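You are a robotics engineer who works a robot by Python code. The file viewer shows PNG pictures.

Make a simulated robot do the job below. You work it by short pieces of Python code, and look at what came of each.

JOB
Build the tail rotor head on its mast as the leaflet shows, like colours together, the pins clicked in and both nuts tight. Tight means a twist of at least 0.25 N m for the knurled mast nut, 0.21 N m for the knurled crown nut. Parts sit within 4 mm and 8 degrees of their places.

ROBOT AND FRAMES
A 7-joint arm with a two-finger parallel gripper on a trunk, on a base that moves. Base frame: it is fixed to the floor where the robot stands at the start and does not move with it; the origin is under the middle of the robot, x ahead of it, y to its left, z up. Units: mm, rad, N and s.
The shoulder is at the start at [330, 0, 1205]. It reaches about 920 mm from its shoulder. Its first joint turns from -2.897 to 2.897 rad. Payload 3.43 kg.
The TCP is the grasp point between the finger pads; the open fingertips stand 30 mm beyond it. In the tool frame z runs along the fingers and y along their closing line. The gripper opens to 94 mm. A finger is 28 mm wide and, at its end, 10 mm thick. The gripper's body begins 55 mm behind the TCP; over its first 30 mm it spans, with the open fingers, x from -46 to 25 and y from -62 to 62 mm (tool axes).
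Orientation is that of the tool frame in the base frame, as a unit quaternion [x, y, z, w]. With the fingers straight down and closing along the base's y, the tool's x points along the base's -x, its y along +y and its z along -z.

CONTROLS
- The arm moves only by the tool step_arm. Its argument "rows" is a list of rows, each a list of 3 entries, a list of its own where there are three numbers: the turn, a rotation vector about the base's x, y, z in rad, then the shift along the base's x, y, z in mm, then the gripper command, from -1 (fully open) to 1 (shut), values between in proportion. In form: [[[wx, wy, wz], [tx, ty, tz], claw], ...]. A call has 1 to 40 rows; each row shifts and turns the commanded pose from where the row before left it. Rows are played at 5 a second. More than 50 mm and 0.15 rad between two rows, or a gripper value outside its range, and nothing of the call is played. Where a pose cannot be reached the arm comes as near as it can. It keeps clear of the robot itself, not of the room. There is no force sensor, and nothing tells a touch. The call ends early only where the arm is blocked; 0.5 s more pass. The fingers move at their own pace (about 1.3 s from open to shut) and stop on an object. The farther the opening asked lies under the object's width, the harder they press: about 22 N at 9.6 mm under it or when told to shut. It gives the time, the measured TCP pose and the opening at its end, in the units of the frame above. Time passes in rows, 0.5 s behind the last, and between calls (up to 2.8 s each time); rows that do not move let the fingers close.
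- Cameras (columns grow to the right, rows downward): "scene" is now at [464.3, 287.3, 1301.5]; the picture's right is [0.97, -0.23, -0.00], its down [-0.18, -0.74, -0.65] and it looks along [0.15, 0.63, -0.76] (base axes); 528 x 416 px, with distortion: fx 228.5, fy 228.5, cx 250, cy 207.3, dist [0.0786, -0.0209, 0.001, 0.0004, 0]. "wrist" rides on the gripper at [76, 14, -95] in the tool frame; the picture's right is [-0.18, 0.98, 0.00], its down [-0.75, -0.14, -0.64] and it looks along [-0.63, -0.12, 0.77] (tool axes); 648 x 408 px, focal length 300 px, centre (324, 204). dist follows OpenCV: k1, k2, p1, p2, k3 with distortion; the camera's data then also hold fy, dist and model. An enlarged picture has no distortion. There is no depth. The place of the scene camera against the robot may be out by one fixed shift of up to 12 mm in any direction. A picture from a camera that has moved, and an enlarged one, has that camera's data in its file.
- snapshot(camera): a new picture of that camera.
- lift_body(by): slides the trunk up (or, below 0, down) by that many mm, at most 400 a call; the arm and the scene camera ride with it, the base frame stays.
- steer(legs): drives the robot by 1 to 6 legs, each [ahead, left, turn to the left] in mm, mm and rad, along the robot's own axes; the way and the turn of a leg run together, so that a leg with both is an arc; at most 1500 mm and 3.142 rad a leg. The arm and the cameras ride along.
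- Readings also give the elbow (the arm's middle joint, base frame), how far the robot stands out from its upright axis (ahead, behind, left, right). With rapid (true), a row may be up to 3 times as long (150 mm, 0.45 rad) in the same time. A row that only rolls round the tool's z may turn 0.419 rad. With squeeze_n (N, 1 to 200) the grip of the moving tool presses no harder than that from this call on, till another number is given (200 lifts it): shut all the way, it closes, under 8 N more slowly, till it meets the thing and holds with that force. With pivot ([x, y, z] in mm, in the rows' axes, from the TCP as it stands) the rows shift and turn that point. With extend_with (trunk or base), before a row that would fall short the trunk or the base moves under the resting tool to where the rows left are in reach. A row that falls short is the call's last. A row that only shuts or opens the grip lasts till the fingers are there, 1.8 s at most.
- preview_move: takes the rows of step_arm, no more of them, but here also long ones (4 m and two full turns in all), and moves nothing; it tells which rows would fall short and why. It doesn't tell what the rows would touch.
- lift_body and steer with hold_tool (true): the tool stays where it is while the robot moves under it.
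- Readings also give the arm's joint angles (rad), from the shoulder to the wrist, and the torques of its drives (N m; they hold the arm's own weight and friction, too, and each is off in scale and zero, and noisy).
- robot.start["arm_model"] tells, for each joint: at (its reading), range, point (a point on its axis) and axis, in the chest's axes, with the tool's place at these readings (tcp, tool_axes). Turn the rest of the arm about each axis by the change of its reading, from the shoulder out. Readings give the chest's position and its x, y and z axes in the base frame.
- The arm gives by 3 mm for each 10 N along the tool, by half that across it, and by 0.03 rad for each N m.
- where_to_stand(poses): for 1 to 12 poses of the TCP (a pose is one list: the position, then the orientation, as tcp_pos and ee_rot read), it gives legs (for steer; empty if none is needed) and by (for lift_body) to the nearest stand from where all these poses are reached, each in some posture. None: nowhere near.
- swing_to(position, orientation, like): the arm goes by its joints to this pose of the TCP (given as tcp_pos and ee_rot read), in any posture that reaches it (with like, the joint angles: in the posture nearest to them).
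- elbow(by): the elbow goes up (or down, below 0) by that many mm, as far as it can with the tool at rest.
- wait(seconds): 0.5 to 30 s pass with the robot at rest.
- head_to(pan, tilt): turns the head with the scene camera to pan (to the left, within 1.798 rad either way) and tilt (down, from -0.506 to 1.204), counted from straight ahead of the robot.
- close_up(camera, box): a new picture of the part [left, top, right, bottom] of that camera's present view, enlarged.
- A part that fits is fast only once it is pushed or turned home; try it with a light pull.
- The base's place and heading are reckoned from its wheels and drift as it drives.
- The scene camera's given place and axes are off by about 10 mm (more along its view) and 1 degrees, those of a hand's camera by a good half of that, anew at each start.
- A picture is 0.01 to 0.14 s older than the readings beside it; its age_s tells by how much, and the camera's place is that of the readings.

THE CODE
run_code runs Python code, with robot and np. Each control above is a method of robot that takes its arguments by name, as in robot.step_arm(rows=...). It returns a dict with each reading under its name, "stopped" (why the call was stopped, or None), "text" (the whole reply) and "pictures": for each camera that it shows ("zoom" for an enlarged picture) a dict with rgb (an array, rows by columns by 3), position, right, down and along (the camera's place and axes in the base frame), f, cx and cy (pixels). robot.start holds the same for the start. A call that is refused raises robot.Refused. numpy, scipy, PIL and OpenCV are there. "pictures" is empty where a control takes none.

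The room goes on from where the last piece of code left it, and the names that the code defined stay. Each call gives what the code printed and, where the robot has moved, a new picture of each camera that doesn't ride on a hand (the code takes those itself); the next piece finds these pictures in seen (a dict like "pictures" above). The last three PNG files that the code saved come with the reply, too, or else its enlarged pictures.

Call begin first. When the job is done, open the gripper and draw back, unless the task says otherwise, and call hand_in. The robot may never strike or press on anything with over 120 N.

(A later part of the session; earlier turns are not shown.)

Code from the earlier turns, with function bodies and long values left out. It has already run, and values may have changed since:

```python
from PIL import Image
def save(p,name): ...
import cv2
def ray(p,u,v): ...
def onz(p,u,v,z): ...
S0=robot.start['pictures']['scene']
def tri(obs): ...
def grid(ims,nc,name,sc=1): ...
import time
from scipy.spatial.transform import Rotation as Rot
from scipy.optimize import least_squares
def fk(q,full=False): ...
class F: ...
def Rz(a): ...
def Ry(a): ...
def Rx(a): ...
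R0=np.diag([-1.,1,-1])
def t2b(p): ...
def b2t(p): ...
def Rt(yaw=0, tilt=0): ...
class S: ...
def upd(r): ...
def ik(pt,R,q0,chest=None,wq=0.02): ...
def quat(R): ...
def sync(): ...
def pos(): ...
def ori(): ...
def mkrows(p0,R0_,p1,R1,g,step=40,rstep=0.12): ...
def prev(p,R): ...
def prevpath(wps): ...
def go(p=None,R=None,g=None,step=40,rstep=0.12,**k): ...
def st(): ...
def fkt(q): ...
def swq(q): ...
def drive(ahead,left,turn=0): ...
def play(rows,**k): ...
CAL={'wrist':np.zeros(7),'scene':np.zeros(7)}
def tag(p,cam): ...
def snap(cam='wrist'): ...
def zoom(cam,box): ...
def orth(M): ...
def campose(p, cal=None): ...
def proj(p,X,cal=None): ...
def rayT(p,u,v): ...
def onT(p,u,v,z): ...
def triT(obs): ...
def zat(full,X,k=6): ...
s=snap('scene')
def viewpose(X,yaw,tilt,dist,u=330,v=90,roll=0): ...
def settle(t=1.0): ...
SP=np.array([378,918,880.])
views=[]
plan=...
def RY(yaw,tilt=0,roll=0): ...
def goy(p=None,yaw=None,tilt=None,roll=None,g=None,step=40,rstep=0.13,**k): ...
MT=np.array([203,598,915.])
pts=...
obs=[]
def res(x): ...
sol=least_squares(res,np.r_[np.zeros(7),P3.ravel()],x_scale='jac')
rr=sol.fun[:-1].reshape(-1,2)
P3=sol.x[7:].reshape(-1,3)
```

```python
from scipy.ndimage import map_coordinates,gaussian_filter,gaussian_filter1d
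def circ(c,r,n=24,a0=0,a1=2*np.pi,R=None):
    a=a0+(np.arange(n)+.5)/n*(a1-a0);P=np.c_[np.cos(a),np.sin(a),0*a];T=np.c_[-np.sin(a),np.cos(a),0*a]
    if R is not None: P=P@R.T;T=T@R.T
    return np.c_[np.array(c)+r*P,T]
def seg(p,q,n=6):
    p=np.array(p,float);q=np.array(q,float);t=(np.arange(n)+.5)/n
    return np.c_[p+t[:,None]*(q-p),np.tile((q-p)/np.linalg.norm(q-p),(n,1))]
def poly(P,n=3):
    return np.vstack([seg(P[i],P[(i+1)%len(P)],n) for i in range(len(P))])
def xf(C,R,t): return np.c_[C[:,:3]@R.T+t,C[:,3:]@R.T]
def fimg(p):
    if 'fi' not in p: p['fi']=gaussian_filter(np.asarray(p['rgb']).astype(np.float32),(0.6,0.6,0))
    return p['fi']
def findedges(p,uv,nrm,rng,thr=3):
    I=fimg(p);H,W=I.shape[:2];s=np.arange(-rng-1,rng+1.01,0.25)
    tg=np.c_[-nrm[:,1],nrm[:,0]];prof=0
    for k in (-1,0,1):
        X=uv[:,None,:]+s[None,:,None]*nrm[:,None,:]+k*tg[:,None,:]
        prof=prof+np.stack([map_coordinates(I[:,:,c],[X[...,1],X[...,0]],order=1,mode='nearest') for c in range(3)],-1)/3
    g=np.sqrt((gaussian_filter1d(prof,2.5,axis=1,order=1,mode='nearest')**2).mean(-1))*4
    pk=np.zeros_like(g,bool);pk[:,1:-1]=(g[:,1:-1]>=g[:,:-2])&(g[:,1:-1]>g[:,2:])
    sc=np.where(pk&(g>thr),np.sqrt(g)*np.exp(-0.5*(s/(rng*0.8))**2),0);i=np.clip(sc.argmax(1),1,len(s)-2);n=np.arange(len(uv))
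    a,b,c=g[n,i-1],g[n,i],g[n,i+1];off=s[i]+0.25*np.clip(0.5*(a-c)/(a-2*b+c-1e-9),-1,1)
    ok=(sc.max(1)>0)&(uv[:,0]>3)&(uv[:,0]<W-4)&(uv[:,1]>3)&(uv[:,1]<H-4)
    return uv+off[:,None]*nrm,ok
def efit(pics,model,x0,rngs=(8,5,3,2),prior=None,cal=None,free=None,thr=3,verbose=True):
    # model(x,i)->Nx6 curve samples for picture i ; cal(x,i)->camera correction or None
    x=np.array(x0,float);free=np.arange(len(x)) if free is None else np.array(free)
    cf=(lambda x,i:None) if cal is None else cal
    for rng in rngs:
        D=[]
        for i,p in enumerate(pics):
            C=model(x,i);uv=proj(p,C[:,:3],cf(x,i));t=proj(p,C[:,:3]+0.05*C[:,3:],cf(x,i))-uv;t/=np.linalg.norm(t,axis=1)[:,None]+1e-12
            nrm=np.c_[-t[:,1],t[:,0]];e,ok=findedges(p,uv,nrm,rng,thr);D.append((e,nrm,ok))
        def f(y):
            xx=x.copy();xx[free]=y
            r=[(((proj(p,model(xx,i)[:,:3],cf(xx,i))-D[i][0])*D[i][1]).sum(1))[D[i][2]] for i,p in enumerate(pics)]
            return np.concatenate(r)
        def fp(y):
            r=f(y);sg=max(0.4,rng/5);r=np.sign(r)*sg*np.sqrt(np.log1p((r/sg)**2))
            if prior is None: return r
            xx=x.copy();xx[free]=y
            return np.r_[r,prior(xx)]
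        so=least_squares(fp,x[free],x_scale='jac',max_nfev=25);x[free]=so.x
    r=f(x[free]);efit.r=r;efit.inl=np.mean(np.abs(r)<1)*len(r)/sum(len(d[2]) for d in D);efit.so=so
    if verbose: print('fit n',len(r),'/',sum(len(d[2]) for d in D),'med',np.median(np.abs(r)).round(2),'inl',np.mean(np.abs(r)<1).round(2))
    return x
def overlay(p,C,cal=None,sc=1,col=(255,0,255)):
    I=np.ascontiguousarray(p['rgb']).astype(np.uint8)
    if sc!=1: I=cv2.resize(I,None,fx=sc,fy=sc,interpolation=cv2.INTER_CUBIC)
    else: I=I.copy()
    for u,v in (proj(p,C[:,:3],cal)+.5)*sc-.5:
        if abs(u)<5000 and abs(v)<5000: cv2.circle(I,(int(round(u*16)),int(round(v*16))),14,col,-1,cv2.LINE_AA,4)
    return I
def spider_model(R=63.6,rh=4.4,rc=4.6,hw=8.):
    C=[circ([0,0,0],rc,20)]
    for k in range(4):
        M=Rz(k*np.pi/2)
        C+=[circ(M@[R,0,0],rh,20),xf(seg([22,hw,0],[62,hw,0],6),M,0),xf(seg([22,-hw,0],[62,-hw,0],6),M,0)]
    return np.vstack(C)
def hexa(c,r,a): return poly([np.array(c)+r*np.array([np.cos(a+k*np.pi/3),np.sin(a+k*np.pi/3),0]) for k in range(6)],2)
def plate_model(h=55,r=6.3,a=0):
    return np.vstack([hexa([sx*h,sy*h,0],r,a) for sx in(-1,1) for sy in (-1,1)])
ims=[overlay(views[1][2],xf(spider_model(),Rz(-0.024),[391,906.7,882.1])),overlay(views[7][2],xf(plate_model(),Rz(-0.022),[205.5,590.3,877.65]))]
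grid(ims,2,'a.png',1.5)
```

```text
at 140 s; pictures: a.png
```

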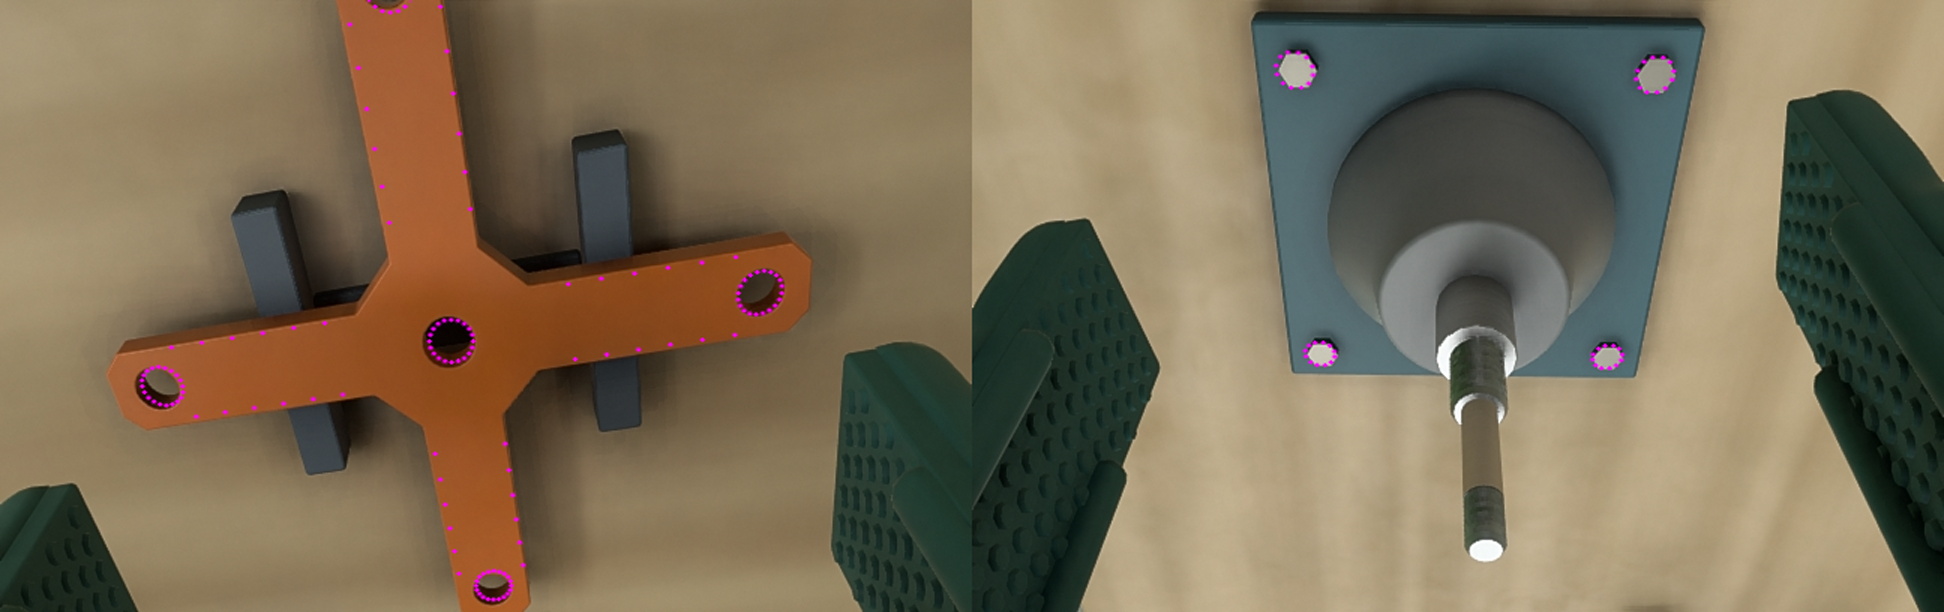

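```python
pics=[v[2] for v in views];NV=len(pics)
# x: cal7 | spider x y z yaw R rh rc hw | plate x y z yaw h r a | top dx dy z r | per view 6
x0=np.r_[CAL['wrist'],391,906.7,882.1,-0.024,63.6,4.6,5,9,205.5,590.3,877.65,-0.022,55,6.3,0.0,0,0,1018.8,3.2,np.zeros(6*NV)]
def model(x,i):
    if i<7: return xf(spider_model(*x[11:15]),Rz(x[10]),x[7:10])
    return np.vstack([xf(plate_model(*x[19:22]),Rz(x[18]),x[15:18]),circ([x[15]+x[22],x[16]+x[23],x[24]],x[25],12)])
def calf(x,i): return x[:7]+np.r_[x[26+6*i:32+6*i],0]
def prior(x):
    e=x[26:].reshape(-1,6);return np.r_[(e[:,:3]/0.4).ravel(),(e[:,3:]/0.0015).ravel()]*0.5
t=time.time()
x=efit(pics,model,x0,rngs=(5,3,2),prior=prior,cal=calf);print(time.time()-t)
np.set_printoptions(suppress=True,linewidth=160)
print(x[:7].round(4));print(x[7:15].round(3));print(x[15:26].round(3));e=x[26:].reshape(-1,6);print(np.c_[e[:,:3].round(2),(e[:,3:]*1000).round(1)])
grid([overlay(pics[i],model(x,i),calf(x,i)) for i in (0,3,7,10)],2,'a.png',1.4);XC=x
```

```text
fit n 1244 / 1456 med 0.13 inl 0.99
27.19780921936035
[ 1.191  -0.2706 16.0879 -0.0024 -0.0084 -0.0036  0.0013]
[391.081 906.539 882.19   -0.024  63.76    4.707   5.434   8.81 ]
[ 205.361  589.986  875.855   -0.024   55.469    6.036    0.       0.028    0.108 1018.717    3.747]
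[[ 0.02  0.08 -0.15 -0.7   0.8   0.4 ]
 [ 0.29 -0.4   1.08 -0.1   0.1   0.6 ]
 [ 0.08 -0.26 -0.06  0.7  -0.2   0.  ]
 [-0.24 -0.45 -0.59  0.8  -0.8  -1.2 ]
 [ 0.14  0.61 -0.39 -0.5  -0.    0.5 ]
 [-0.03 -0.31 -0.36  0.9   0.2  -0.  ]
 [ 0.1   0.22  0.27 -0.8   0.6  -0.3 ]
 [-0.4   0.42 -0.56  0.5  -1.4  -0.4 ]
 [-0.16  0.17  0.02 -0.6  -0.5  -1.  ]
 [ 0.19 -0.58  0.41  0.3   0.2  -0.2 ]
 [-0.15  0.43  0.44 -1.7   0.5  -0.2 ]
 [-0.26  0.03  0.    1.4   0.2  -0.3 ]
 [ 0.39  0.29 -0.14 -0.2   0.4   1.  ]
 [ 0.02 -0.23  0.03  0.   -0.3   1.2 ]]
at 140 s; pictures: a.png
```

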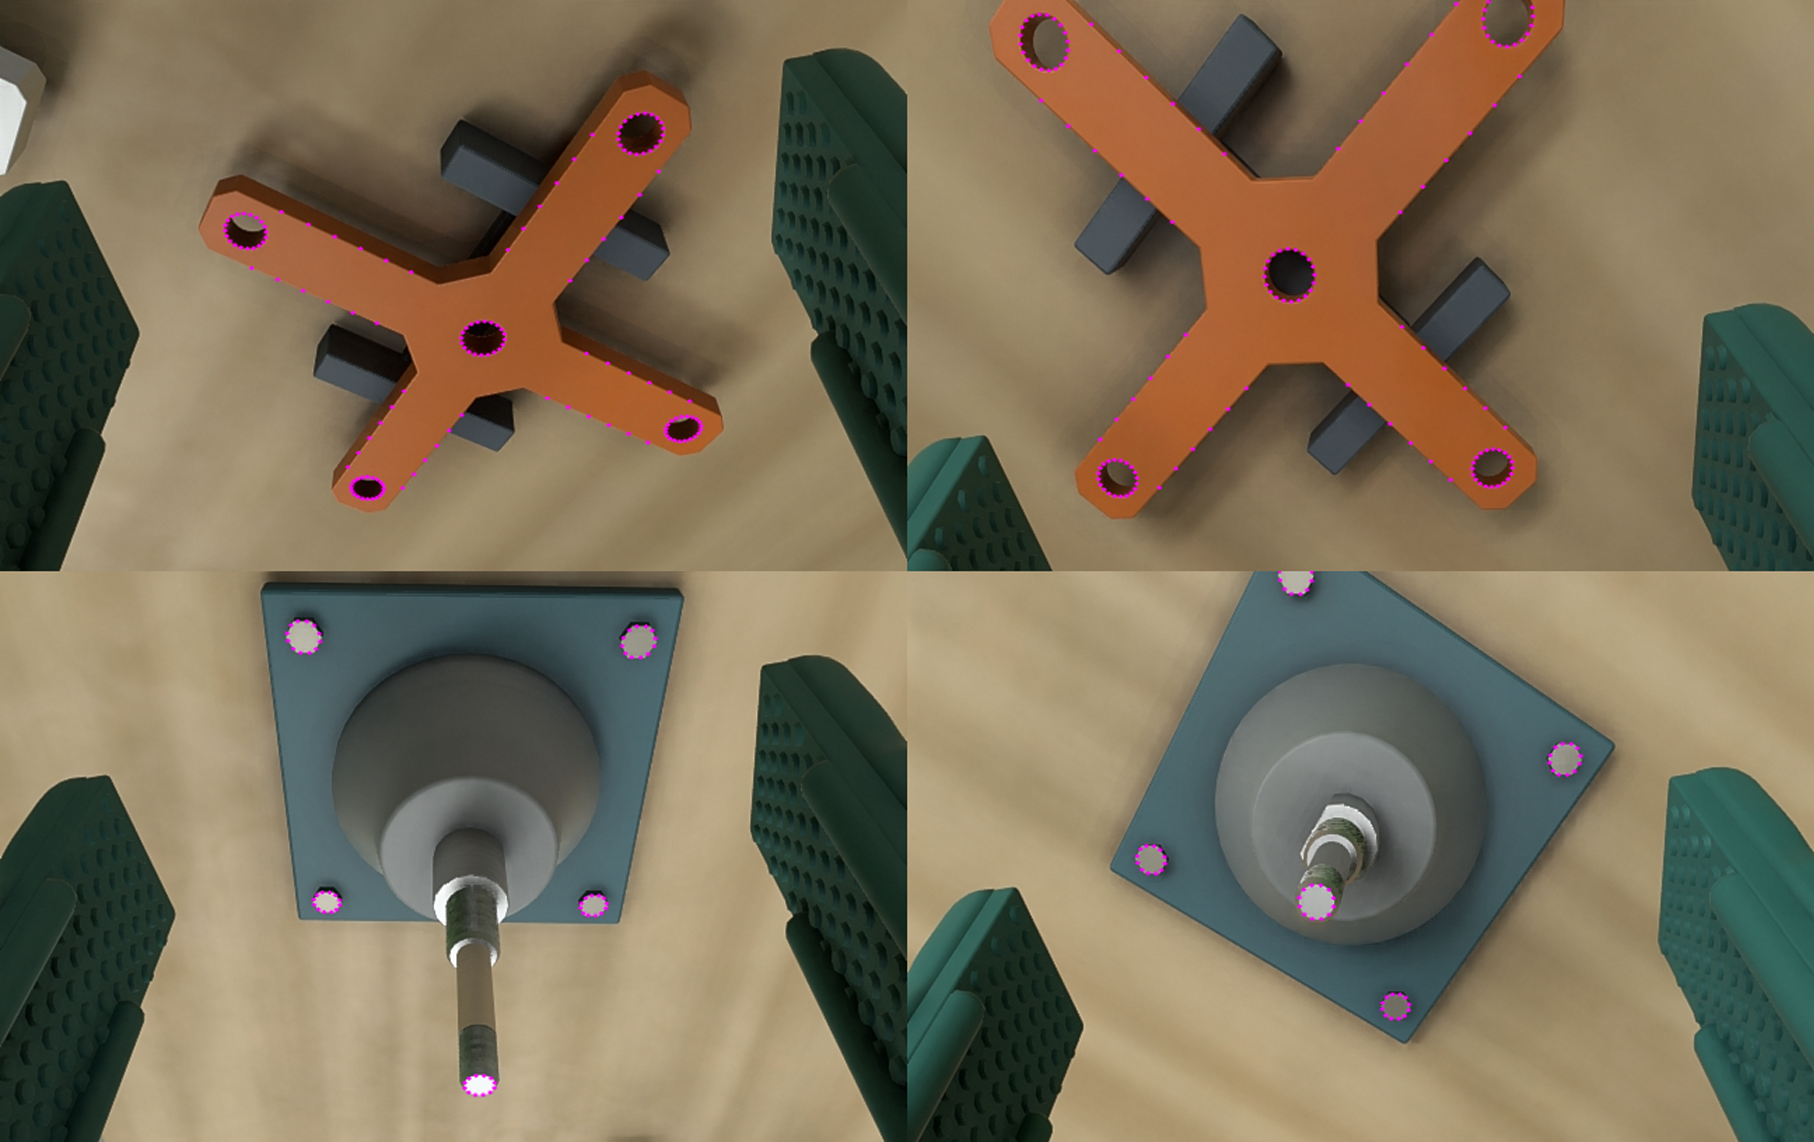

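```python
CAL['wrist']=XC[:7].copy()
def reframe(dx,dy,dyaw):
    # the point (dx,dy) with heading dyaw of the present frame becomes origin/heading
    F.o=F.o+Rz(F.psi)@np.array([dx,dy,0]);F.psi+=dyaw;S.yaw-=dyaw
reframe(XC[15],XC[16],XC[18])
for v in views:
    for p in v[1:]: p['Fo']=F.o.copy();p['Fpsi']=F.psi
ZB=875.85;ZTOP=1018.7
# tool mount from all views
RMs=[v[1]['Rb'].T@orth(np.c_[v[1]['right'],v[1]['down'],v[1]['along']]) for v in views]
RM=orth(np.mean(RMs,0));TMs=np.array([(orth(np.c_[v[1]['right'],v[1]['down'],v[1]['along']])@RM.T).T@(np.array(v[1]['position'])-v[1]['pb']) for v in views]);TM=TMs.mean(0);print(TM,TMs.std(0))
TMc=TM+RM@CAL['wrist'][:3];RMc=RM@Rot.from_rotvec(CAL['wrist'][3:6]).as_matrix();print(TMc)
def toolpose(p):
    o,R,f=campose(p);Rt_=R@RMc.T;return o-Rt_@TMc,Rt_
goy([60,0,1120],0.0,0)
def grip(width=None,g=None,n=1,**k):
    if g is None: g=1-2*width/94.2
    play([[[0,0,0],[0,0,0],float(np.clip(g,-1,1))]]*n,**k)
FP=[]
for wd in (94.2,50,20,0):
    grip(wd);settle(0.5);w=snap();z=zoom('wrist',[162,60,486,264]);FP.append((S.w,z));print(S.w)
ims=[]
for wd,z in FP:
    P,R=toolpose(z)
    C=np.vstack([poly([[14,s*wd/2,30],[-14,s*wd/2,30],[-14,s*wd/2,0],[14,s*wd/2,0]],8) for s in (-1,1)])
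    ims.append(overlay(z,xf(C,R,P)))
grid(ims,2,'a.png',1.4)
```

```text
[ 75.94298986  14.08851322 -95.20835189] [0.86039308 0.72209182 0.98661537]
[ 65.77707841  13.40490117 -82.69844119]
94.2
50.2
20.2
0.2
at 151 s; pictures: scene, a.png
```

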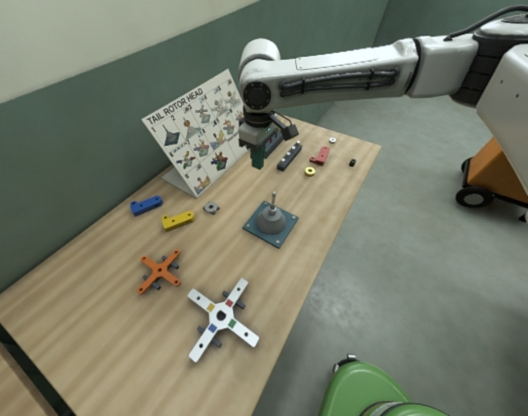

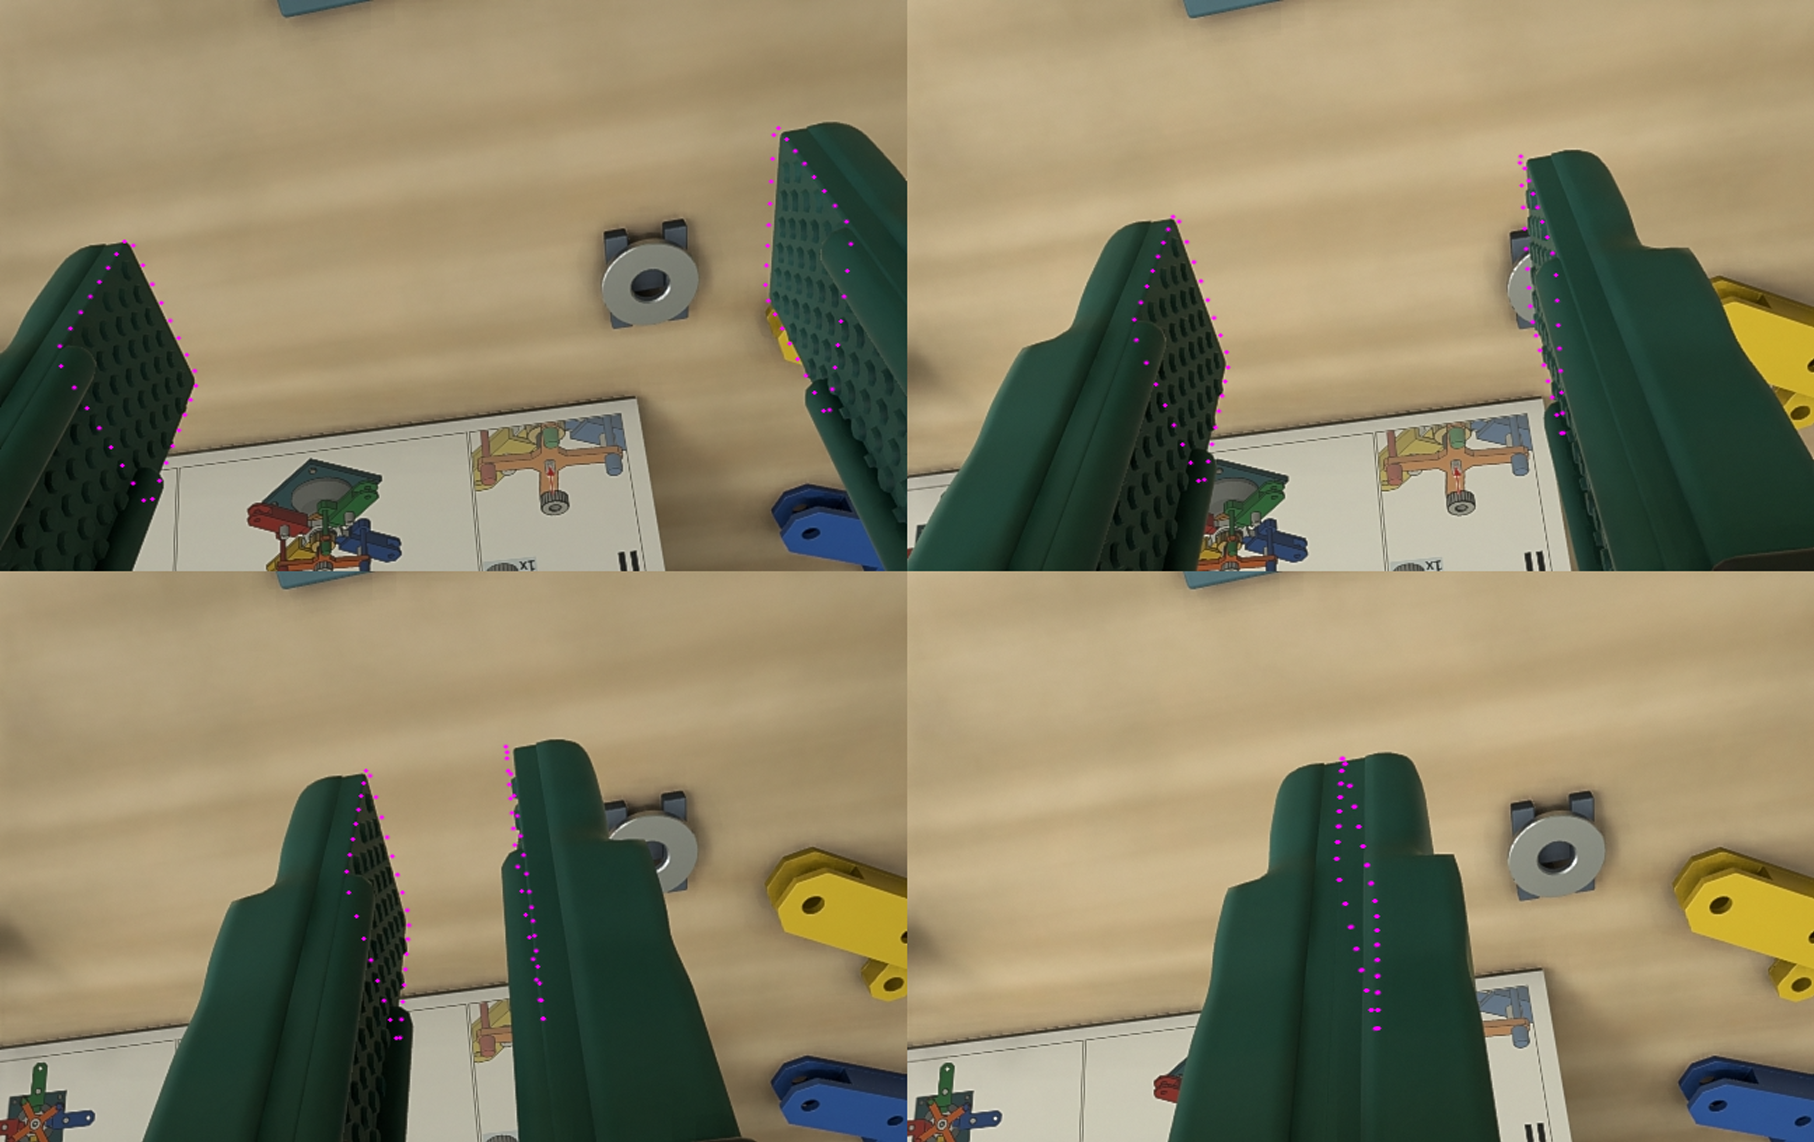

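```python
grip(94.2)
for yaw in (0,0.5,-0.5):
  for tilt in (-0.7,-0.9,-1.1):
    p,R=viewpose([0,0,975],yaw,tilt,270,330,140);q,e=ik(p,R,S.q);print(yaw,tilt,p.round(),(p+R@TMc).round(),q.round(2),round(e,1))
```

```text
0 -0.7 [-130.    4. 1053.] [-234.   17. 1074.] [ 2.52  1.2  -2.21  2.45  0.76 -0.8   0.14] 0.1
0 -0.9 [-143.    4. 1026.] [-249.   17. 1025.] [ 2.66  1.15 -2.32  2.36  0.81 -0.52 -0.09] 0.1
0 -1.1 [-150.    4.  996.] [-254.   17.  975.] [ 2.64  1.19 -2.44  2.23  0.99 -0.14 -0.32] 0.1
0.5 -0.7 [-116.  -59. 1053.] [-213.  -97. 1074.] [ 2.33  1.15 -1.82  2.11  1.56 -1.05 -0.77] 0.1
0.5 -0.9 [-127.  -65. 1026.] [-226. -104. 1025.] [ 2.43  0.95 -1.75  1.97  1.69 -1.14 -1.05] 0.1
0.5 -1.1 [-134.  -69.  996.] [-231. -106.  975.] [ 2.48  0.75 -1.64  1.79  1.79 -1.28 -1.29] 0.1
-0.5 -0.7 [-112.   66. 1053.] [-197.  127. 1074.] [ 2.45  1.04 -2.51  2.56 -0.04 -1.18  0.99] 0.1
-0.5 -0.9 [-124.   72. 1026.] [-210.  134. 1025.] [ 2.64  0.97 -2.57  2.47 -0.06 -0.94  0.82] 31.7
-0.5 -1.1 [-130.   75.  996.] [-214.  137.  975.] [ 2.86  0.9  -2.57  2.36  0.17 -0.62  0.44] 65.3
at 153 s; pictures: scene
```

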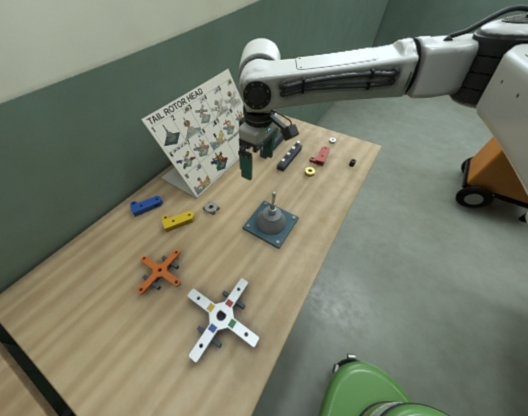

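```python
def viewpose(X,yaw,tilt,dist,u=330,v=90,roll=0):
    R=RY(yaw,tilt,roll)
    d=np.array([(u-324)/300.5,(v-204)/300.5,1]);d/=np.linalg.norm(d)
    return np.array(X,float)-R@(TMc+RMc@d*dist),R
p,R=viewpose([0,0,960],0.1,-0.45,230,330,150);print(p)
goy([-60,0,1120],0.1,0);goy(p,0.1,-0.45);settle(1.5);st()
w=snap();zm=zat(w,[0,0,945],2)
MASTX=[]
def mast_model(top=True):
    C=[plate_model(55.47,6.04,0)+[0,0,ZB,0,0,0]]
    if top: C.append(circ([0,0,ZTOP],3.75,12))
    return np.vstack(C)
def vloc(pics,model,rngs=(8,4,2),sp=1.0,sr=0.002,x0=None,verbose=True):
    # refine the camera pose of pictures taken at one pose; returns the 7-vector cal
    c0=CAL[pics[0]['cam']] if x0 is None else x0
    x=efit(pics,lambda x,i:model,np.zeros(6),rngs=rngs,prior=lambda x:np.r_[x[:3]/sp,x[3:]/sr]*0.5,cal=lambda x,i:c0+np.r_[x,0],verbose=verbose)
    return c0+np.r_[x,0]
c=vloc([w,zm],mast_model());print((c-CAL['wrist']).round(4))
za=zat(w,[0,0,940],5);zb=zat(w,[0,0,995],5)
for z in (za,zb,zm,w): z['c']=c
def ruler(z,c):
    I=cv2.resize(z['rgb'],None,fx=1.5,fy=1.5,interpolation=cv2.INTER_CUBIC)
    o,R,f=campose(z,c);d=-o[:2]/np.linalg.norm(o[:2]);n=np.array([-d[1],d[0],0])
    for h in range(900,1025,5):
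        u,v=(proj(z,np.array([0,0,h])+n*18,c)[0]+.5)*1.5;u2,v2=(proj(z,np.array([0,0,h])+n*14,c)[0]+.5)*1.5
        cv2.line(I,(int(u),int(v)),(int(u2),int(v2)),(255,0,255),1);cv2.putText(I,str(h),(int(u)+3,int(v)+4),0,0.4,(255,255,0),1)
    return I
grid([ruler(za,c),ruler(zb,c)],2,'a.png');MV=(w,zm,za,zb,c)
```

```text
[ -93.41752195   -4.22109726 1044.51852675]
pos [ -96.52   -6.47 1044.  ] err [-3.1  -2.25 -0.52] [0.0002 0.0044 0.0065] w 93.9 q [ 2.23  1.23 -2.07  2.35  0.91 -1.04  0.17] elbow [-524.   -6. 1270.] chest [-344.  291. 1414.]
fit n 88 / 120 med 0.18 inl 0.92
[-0.2901  0.1581  0.8437 -0.001  -0.0007 -0.0006  0.    ]
at 157 s; pictures: scene, a.png
```

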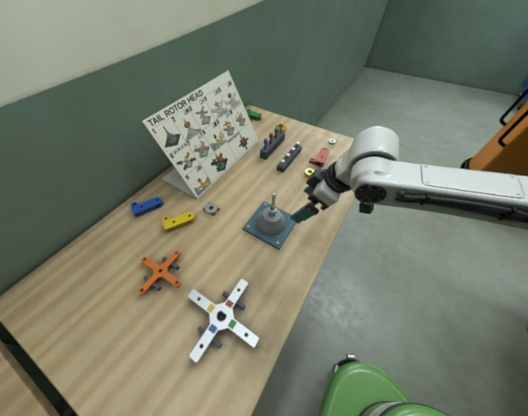

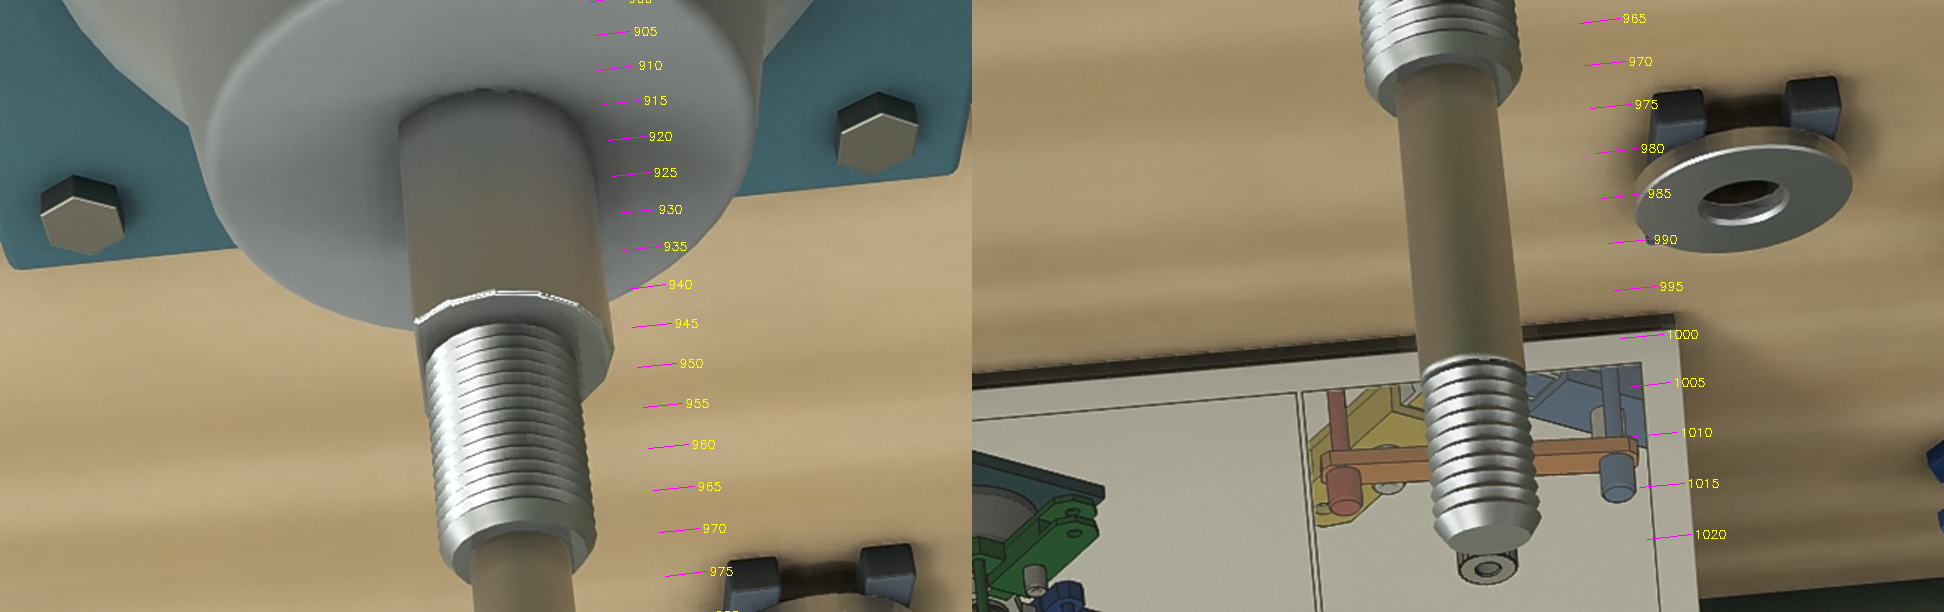

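```python
def sil(o,c,r,z0,z1,n=6,ax=np.array([0,0,1.])):
    # silhouette lines of a cylinder (axis ax through c) seen from o
    c=np.array(c,float);d=o-c;d=d-ax*(d@ax);D=np.linalg.norm(d);d/=D;m=np.cross(ax,d);out=[]
    for s in (-1,1):
        q=c+r*(d*r/D+s*m*np.sqrt(1-(r/D)**2));out.append(seg(q+ax*z0,q+ax*z1,n))
    return np.vstack(out)
w,zm,za,zb,c=MV;o=campose(za,c)[0];an=np.arctan2(o[1],o[0])
def mm(x,i):
    return np.vstack([circ([0,0,x[0]],x[1],14,an-1.3,an+0.6),circ([0,0,x[2]],x[1],14,an-1.5,an+0.6),sil(o,[0,0,0],x[3],952,968),circ([0,0,x[4]],x[5],14,an-1.7,an+1.7),sil(o,[0,0,0],x[6],978,1000),sil(o,[0,0,0],x[7],1004,1016),circ([0,0,x[0]],x[8],30,an+1.3,an+2.3),circ([0,0,x[0]],x[8],30,an-2.3,an-1.3),circ([0,0,x[9]],x[6],8,an-1.3,an+1.3)])
x=efit([za,zb],mm,[923,11,948,8,972.5,6.3,4.8,5,30,1003],rngs=(8,4,2),cal=lambda x,i:c);print(x.round(2))
grid([overlay(za,mm(x,0),c,1.5),overlay(zb,mm(x,0),c,1.5)],2,'a.png')
print(onT(zb,(1743-972)/1.5,200/1.5,875))
```

```text
fit n 151 / 292 med 0.34 inl 0.79
[ 920.68   10.7   947.46    7.83  972.18    6.45    4.92    4.81   29.77 1002.89]
[206.42476467  60.33315019 875.        ]
at 157 s; pictures: a.png
```

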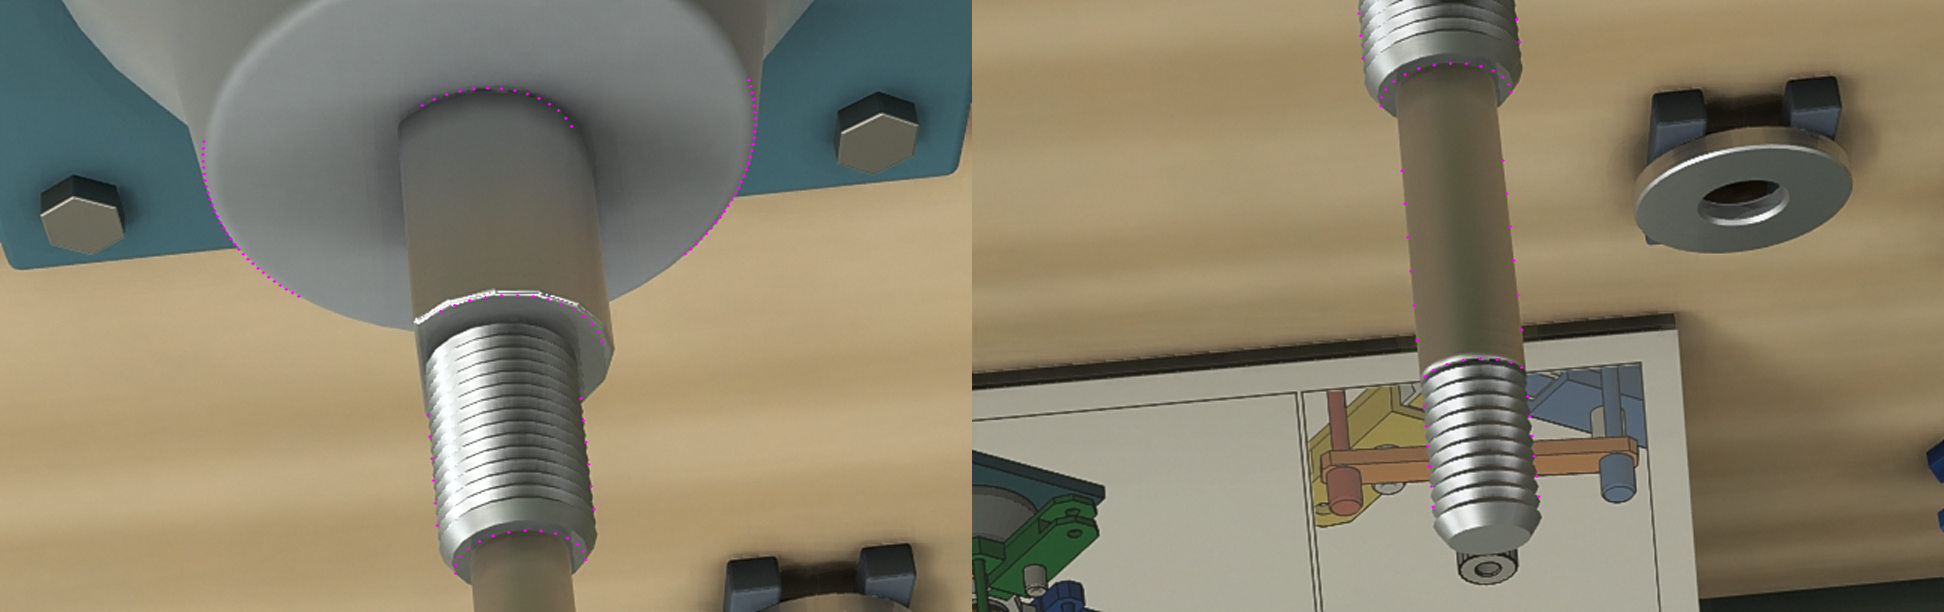

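```python
goy([-40,-10,1120],0,0);goy([40,60,1150],0,0);st()
def heading(): return np.arctan2(S.cR[1,0],S.cR[0,0])
def stand(a,b):
    h=S.r['robot x, y, heading'][2]
    d=Rz(-h)@(t2b([a,b,0])-S.chest);dh=F.psi-h
    if abs(dh)<0.015: dh=0
    d=d[:2]-[0,330*dh]
    r=upd(robot.steer(legs=[[float(d[0]),float(d[1]),float(dh)]]))
    if r['stopped']: print('STOPPED',r['stopped'])
    settle(1.0);sync()
    e=Rot.from_matrix(ori()@R0).as_euler('ZYX');S.yaw=e[0]+2*np.pi*np.round((S.yaw-e[0])/(2*np.pi))
    print('chest',b2t(S.chest).round(),'tcp',pos().round())
stand(-320,-250)
robot.head_to(pan=-0.5,tilt=1.0);s=snap('scene')
```

```text
pos [  38.17   57.67 1148.2 ] err [-1.83 -2.33 -1.8 ] [ 0.0017 -0.0023 -0.0004] w 93.9 q [ 1.52  1.44 -1.68  2.18  1.41 -1.56  0.69] elbow [-280.  -74. 1364.] chest [-344.  291. 1414.]
chest [-326. -245. 1415.] tcp [  50. -485. 1150.]
at 166 s; pictures: scene
```

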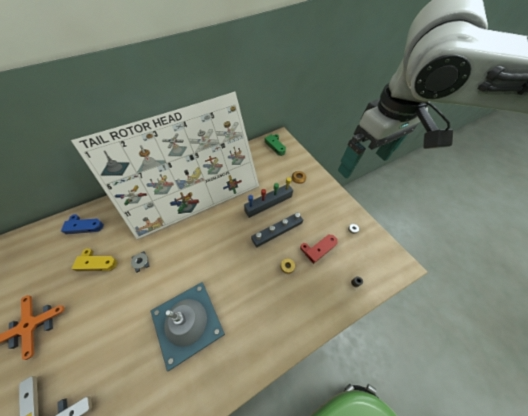

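```python
print('bolts',[onT(s,u,v,ZB).round() for u,v in [(157,313),(199,290),(217,333),(171,362)]])
PT={}
for n,(u,v,z) in dict(cone=(299,177,872),green=(275,144,880),cnut=(354,228,872),mnut=(288,265,875),red=(320,247,880),spacer=(357,281,878),pin1=(259,238,895),pin4=(299,216,895),l1=(250,199,925),l4=(289,181,925),washer=(141,260,875),yellow=(93,261,880),blue=(82,224,880)).items():
    PT[n]=onT(s,u,v,z);print(n,PT[n].round())
def look(X,yaw,tilt=0,dist=230,u=330,v=110,k=3.0,zmin=None):
    p,R=viewpose(X,yaw,tilt,dist,u,v)
    if zmin is not None: p[2]=max(p[2],zmin)
    goy(p,yaw,tilt,0);settle(1.0);w=snap();return w,zat(w,X,k)
V=[look(PT['cone'],yaw,0,250,330,v,3) for yaw,v in [(0,150),(1.5,150),(-1.0,150)]];st()
grid([v[1]['rgb'] for v in V]+[V[0][0]['rgb']],2,'a.png',1.3)
```

```text
bolts [array([ 48.,  64., 876.]), array([ 48., -44., 876.]), array([-63., -46., 876.]), array([-63.,  64., 876.])]
cone [ 238. -498.  872.]
green [ 414. -507.  880.]
cnut [  -7. -525.  872.]
mnut [  -9. -284.  875.]
red [ -10. -393.  880.]
spacer [-129. -418.  878.]
pin1 [  92. -249.  895.]
pin4 [  97. -393.  895.]
l1 [ 206. -282.  925.]
l4 [ 208. -426.  925.]
washer [201.  66. 875.]
yellow [259. 176. 880.]
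blue [394. 185. 880.]
pos [ 211.91 -448.03 1004.4 ] err [-0.77 -2.17 -1.66] [ 0.     -0.      0.0056] w 93.9 q [ 1.03  1.2  -1.69  1.51  1.2  -1.44  1.51] elbow [-118. -521. 1268.] chest [-327. -245. 1406.]
at 178 s; pictures: scene, a.png
```

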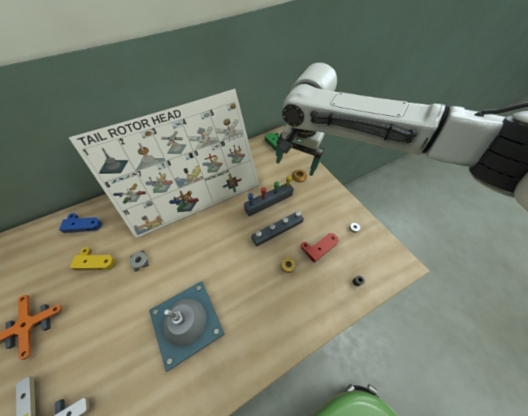

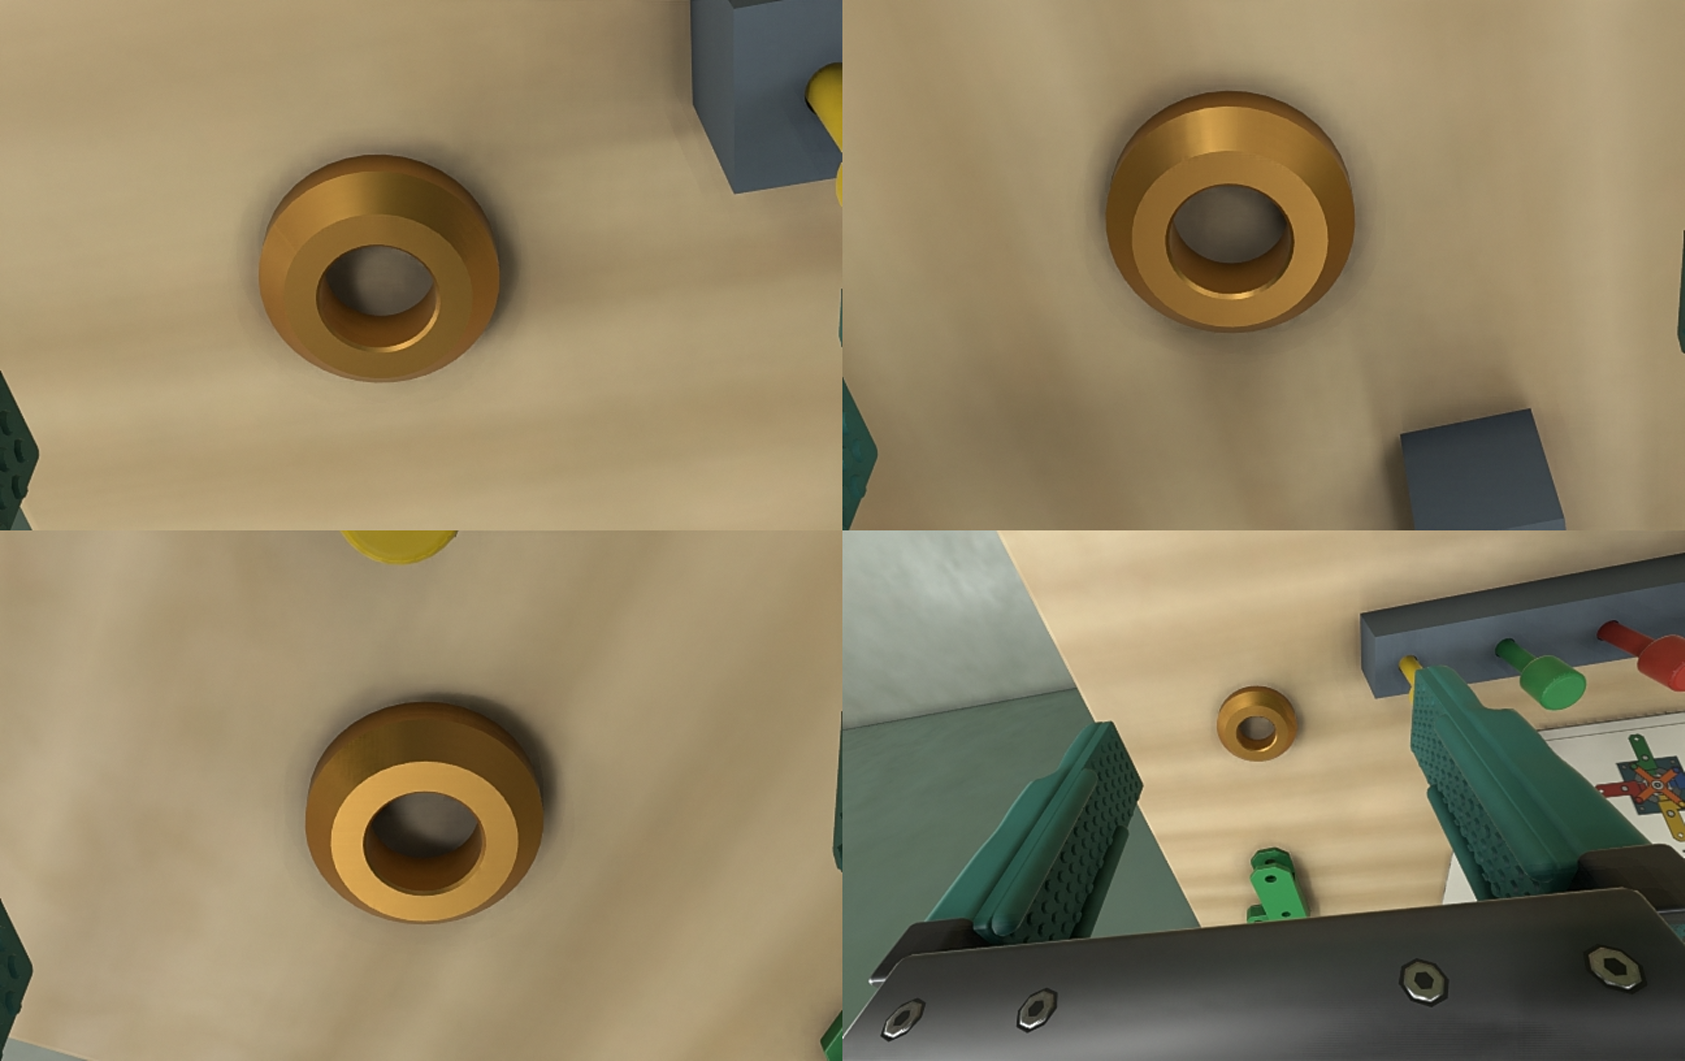

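```python
goy(pos()+[0,-40,50],-0.3)
X,e=triT([(V[0][1],378/1.3,297/1.3),(V[1][1],(1229-843)/1.3,241/1.3),(V[2][1],425/1.3,(843-531)/1.3)]);print(X,e)
print('link green top',triT([(V[0][0],(1563-843)/1.3,(687-531)/1.3),(s,277,185)]))
pics=[v[1] for v in V]
def cm(x,i):
    o=campose(pics[i])[0];an=np.arctan2(o[1]-x[1],o[0]-x[0]);c=np.r_[x[:2],0]
    return np.vstack([circ(c+[0,0,x[2]],x[3],30),circ(c+[0,0,x[2]],x[4],24),circ(c+[0,0,x[5]],x[6],36),circ(c+[0,0,x[7]],x[6],12,an-1.1,an+1.1),circ(c+[0,0,x[7]],x[8],10,an+np.pi-.8,an+np.pi+.8)])
def pv(n,k): # per-view shifts
    return (lambda x,i:CAL['wrist']+np.r_[x[k+3*i:k+3*i+3],0,0,0,0]),(lambda x:x[k:k+3*n]/0.5*0.5)
cf,pr=pv(3,9)
x=efit(pics,cm,np.r_[X,18,12,X[2]-7,24.5,X[2]-14,11.5,np.zeros(9)],rngs=(10,6,3,2),cal=cf,prior=pr);print(x.round(2))
grid([overlay(pics[i],cm(x,i),cf(x,i)) for i in range(3)]+[snap()['rgb']],2,'a.png',1.3);CONE=x
```

```text
[ 242.63 -507.02  874.03] [0.95, 0.9, 0.57]
link green top (array([ 202.83, -375.04,  941.74]), [0.6, 0.6])
fit n 315 / 336 med 0.07 inl 0.99
[ 242.4  -506.98  875.19   19.85   13.06  868.36   25.8   860.58   12.7     0.97   -0.05    0.31    0.55   -0.52   -0.47    0.21    0.55    0.14]
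at 180 s; pictures: scene, a.png
```

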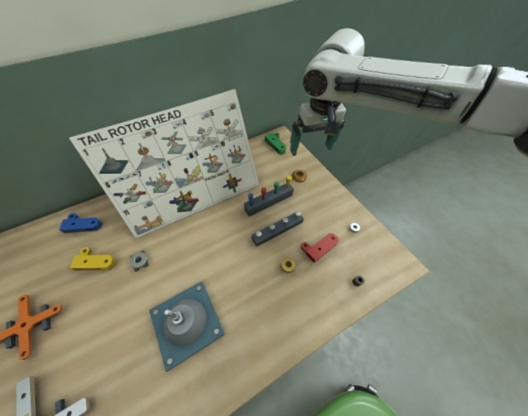

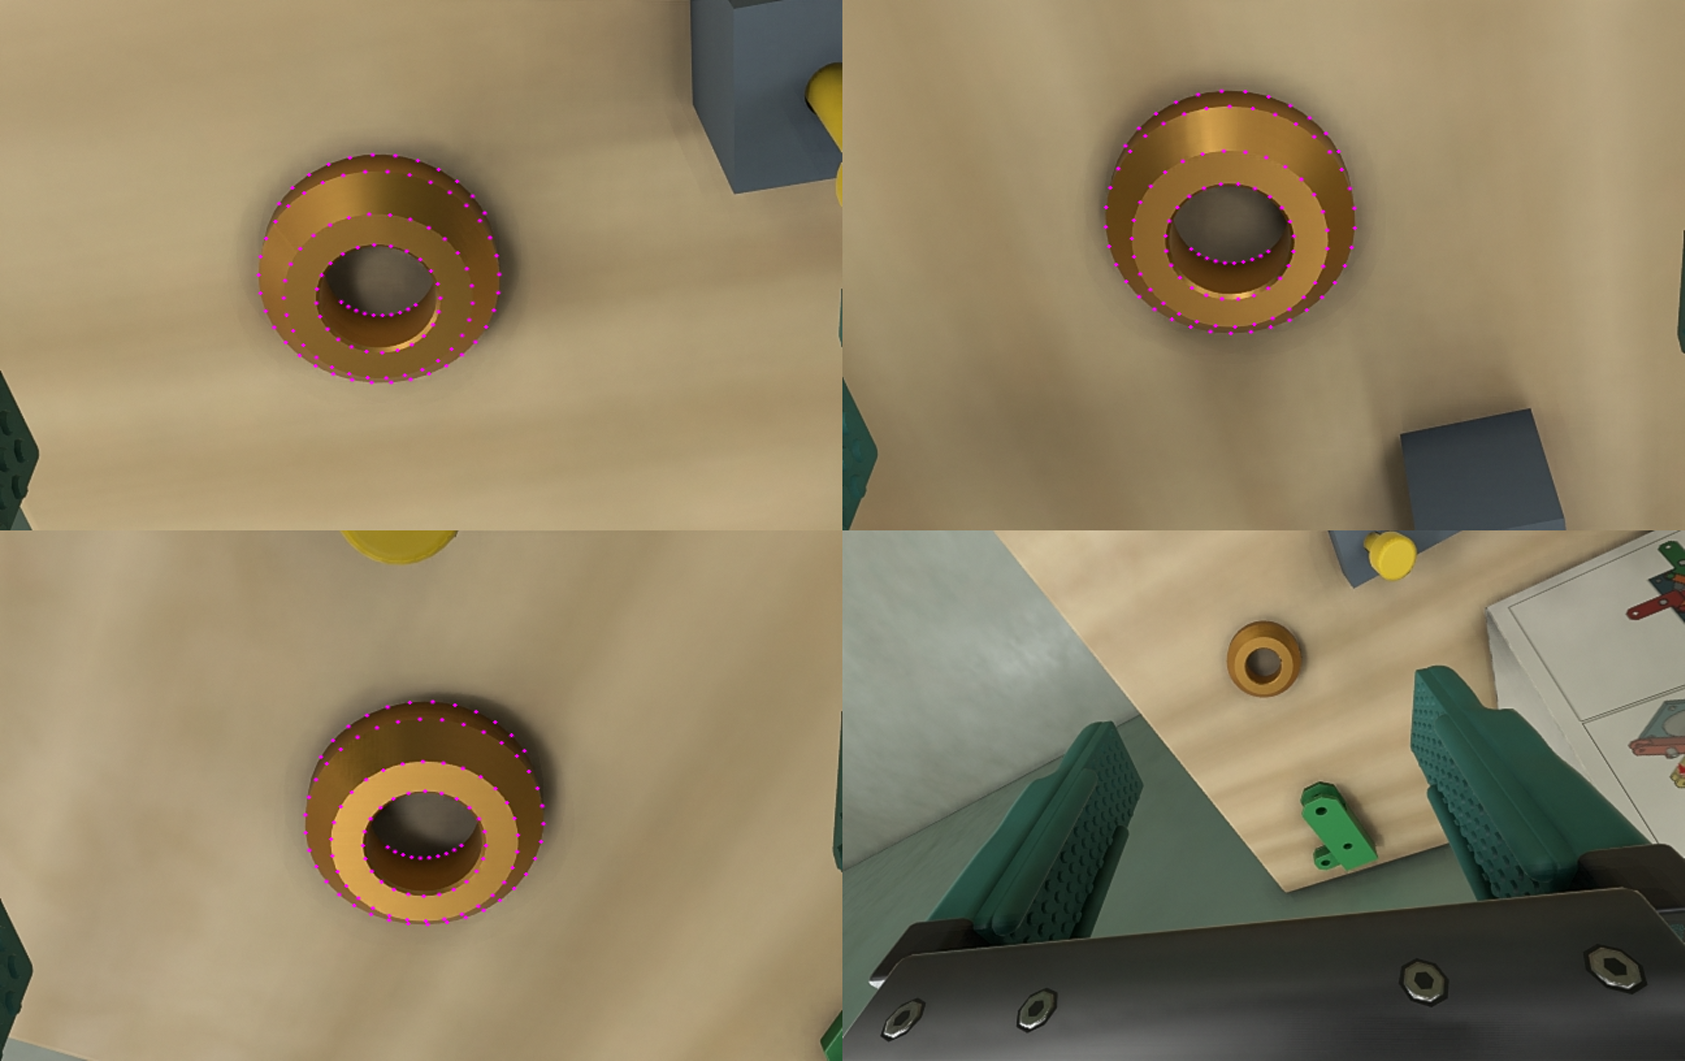

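```python
ZT=860.4
def collar_model(c,o,R=np.eye(3)): # c = centre of the top face
    an=np.arctan2(o[1]-c[1],o[0]-c[0])
    C=np.vstack([circ([0,0,0],19.85,30),circ([0,0,0],13.06,24),circ([0,0,-6.83],25.8,36),circ([0,0,-14.6],25.8,12,an-1.1,an+1.1)])
    return xf(C,R,np.array(c))
def rel(d=(0,0,0),w=(0,0,0),n=1,g=None,**k):
    return play([[(Rz(F.psi)@np.array(w,float)/n).tolist(),(Rz(F.psi)@np.array(d,float)/n).tolist(),float(S.g if g is None else g)]]*n,**k)
def cpos(): return b2t(S.cp)
def rv(R): return Rot.from_matrix(R).as_rotvec()
cc=CONE[:3]
goy([242,-507,1000],1.5708);grip(72);goy([242.4,-507,925]);settle(1)
for d in [(0,0,0),(0.5,0,0),(0.5,0,0),(1,0,0),(-0.5,0,0),(-0.5,0,0),(-1,0,0),(0,0.5,0),(0,0.5,0),(0,-1,0),(0,0,-1),(0,0,1),(0,0,0)]:
    rel(d);settle(0.5);w=snap();z=zat(w,cc,2.5);P,R=toolpose(w)
    x=efit([z],lambda x,i:collar_model(x,campose(z)[0]),cc,rngs=(8,3),verbose=False)
    print(d,'cmd',cpos().round(2),'tcp',(pos()-cpos()).round(2),'cam',(P-cpos()).round(2),'vis',(P-(x-cc)-cpos()).round(2),(rv(R@RY(S.yaw).T)*1000).round(1))
Image.fromarray(overlay(z,collar_model(x,campose(z)[0]))).save('a.png')
```

```text
(0, 0, 0) cmd [ 242.4 -507.   925. ] tcp [-1.58 -1.68  1.3 ] cam [-1.42 -1.17  0.6 ] vis [-1.55 -0.86  0.45] [ 0.1 -0.2  1.1]
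(0.5, 0, 0) cmd [ 242.9 -507.   925. ] tcp [-1.42 -2.28 -0.2 ] cam [-1.24 -0.35 -0.35] vis [-0.88 -1.24  0.07] [-2.7  2.9  0.5]
(0.5, 0, 0) cmd [ 243.4 -507.   925. ] tcp [-1.92 -2.28 -0.2 ] cam [-1.75 -0.37 -0.26] vis [-1.36 -1.28  0.13] [-2.8  2.9  0.5]
(1, 0, 0) cmd [ 244.4 -507.   925. ] tcp [-0.45 -1.62  0.  ] cam [-1.1  -1.31 -0.14] vis [-0.98 -1.47  0.22] [-2.8  1.2  2.1]
(-0.5, 0, 0) cmd [ 243.9 -507.   925. ] tcp [ 0.02 -1.72  0.  ] cam [-0.72 -1.39 -0.14] vis [-0.52 -1.53  0.21] [-2.9  1.2  2. ]
(-0.5, 0, 0) cmd [ 243.4 -507.   925. ] tcp [ 0.43 -1.69 -0.1 ] cam [-0.22 -1.38 -0.14] vis [-0.04 -1.54  0.19] [-2.8  1.2  2. ]
(-1, 0, 0) cmd [ 242.4 -507.   925. ] tcp [ 0.7  -2.42 -1.3 ] cam [ 1.07 -2.02 -1.5 ] vis [-0.26 -2.02 -0.32] [-1.2  0.4  3. ]
(0, 0.5, 0) cmd [ 242.4 -506.5  925. ] tcp [-0.43 -1.78 -0.1 ] cam [-0.53  0.24 -1.51] vis [-0.56 -1.26 -0.84] [-0.1 -0.5  2.1]
(0, 0.5, 0) cmd [ 242.4 -506.   925. ] tcp [-0.43 -2.28 -0.1 ] cam [-0.52 -0.27 -1.41] vis [-0.51 -1.78 -0.8 ] [-0.2 -0.5  2.1]
(0, -1, 0) cmd [ 242.4 -507.   925. ] tcp [-0.43 -1.28 -0.1 ] cam [-0.53  0.74 -1.41] vis [-0.52 -0.77 -0.79] [-0.2 -0.5  2.2]
(0, 0, -1) cmd [ 242.4 -507.   924. ] tcp [ 0.07 -0.59  0.4 ] cam [-0.32 -0.26 -0.18] vis [-0.16 -0.95 -0.39] [-0.8  1.3  3.3]
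(0, 0, 1) cmd [ 242.4 -507.   925. ] tcp [ 0.64 -1.16 -1.3 ] cam [ 0.57 -1.2  -1.54] vis [ 0.03 -1.02 -0.77] [-1.6  1.1  2.4]
(0, 0, 0) cmd [ 242.4 -507.   925. ] tcp [ 0.54 -1.13 -1.4 ] cam [ 0.46 -1.17 -1.64] vis [-0.   -0.99 -0.82] [-1.5  1.2  2.4]
at 198 s; pictures: scene, a.png
```

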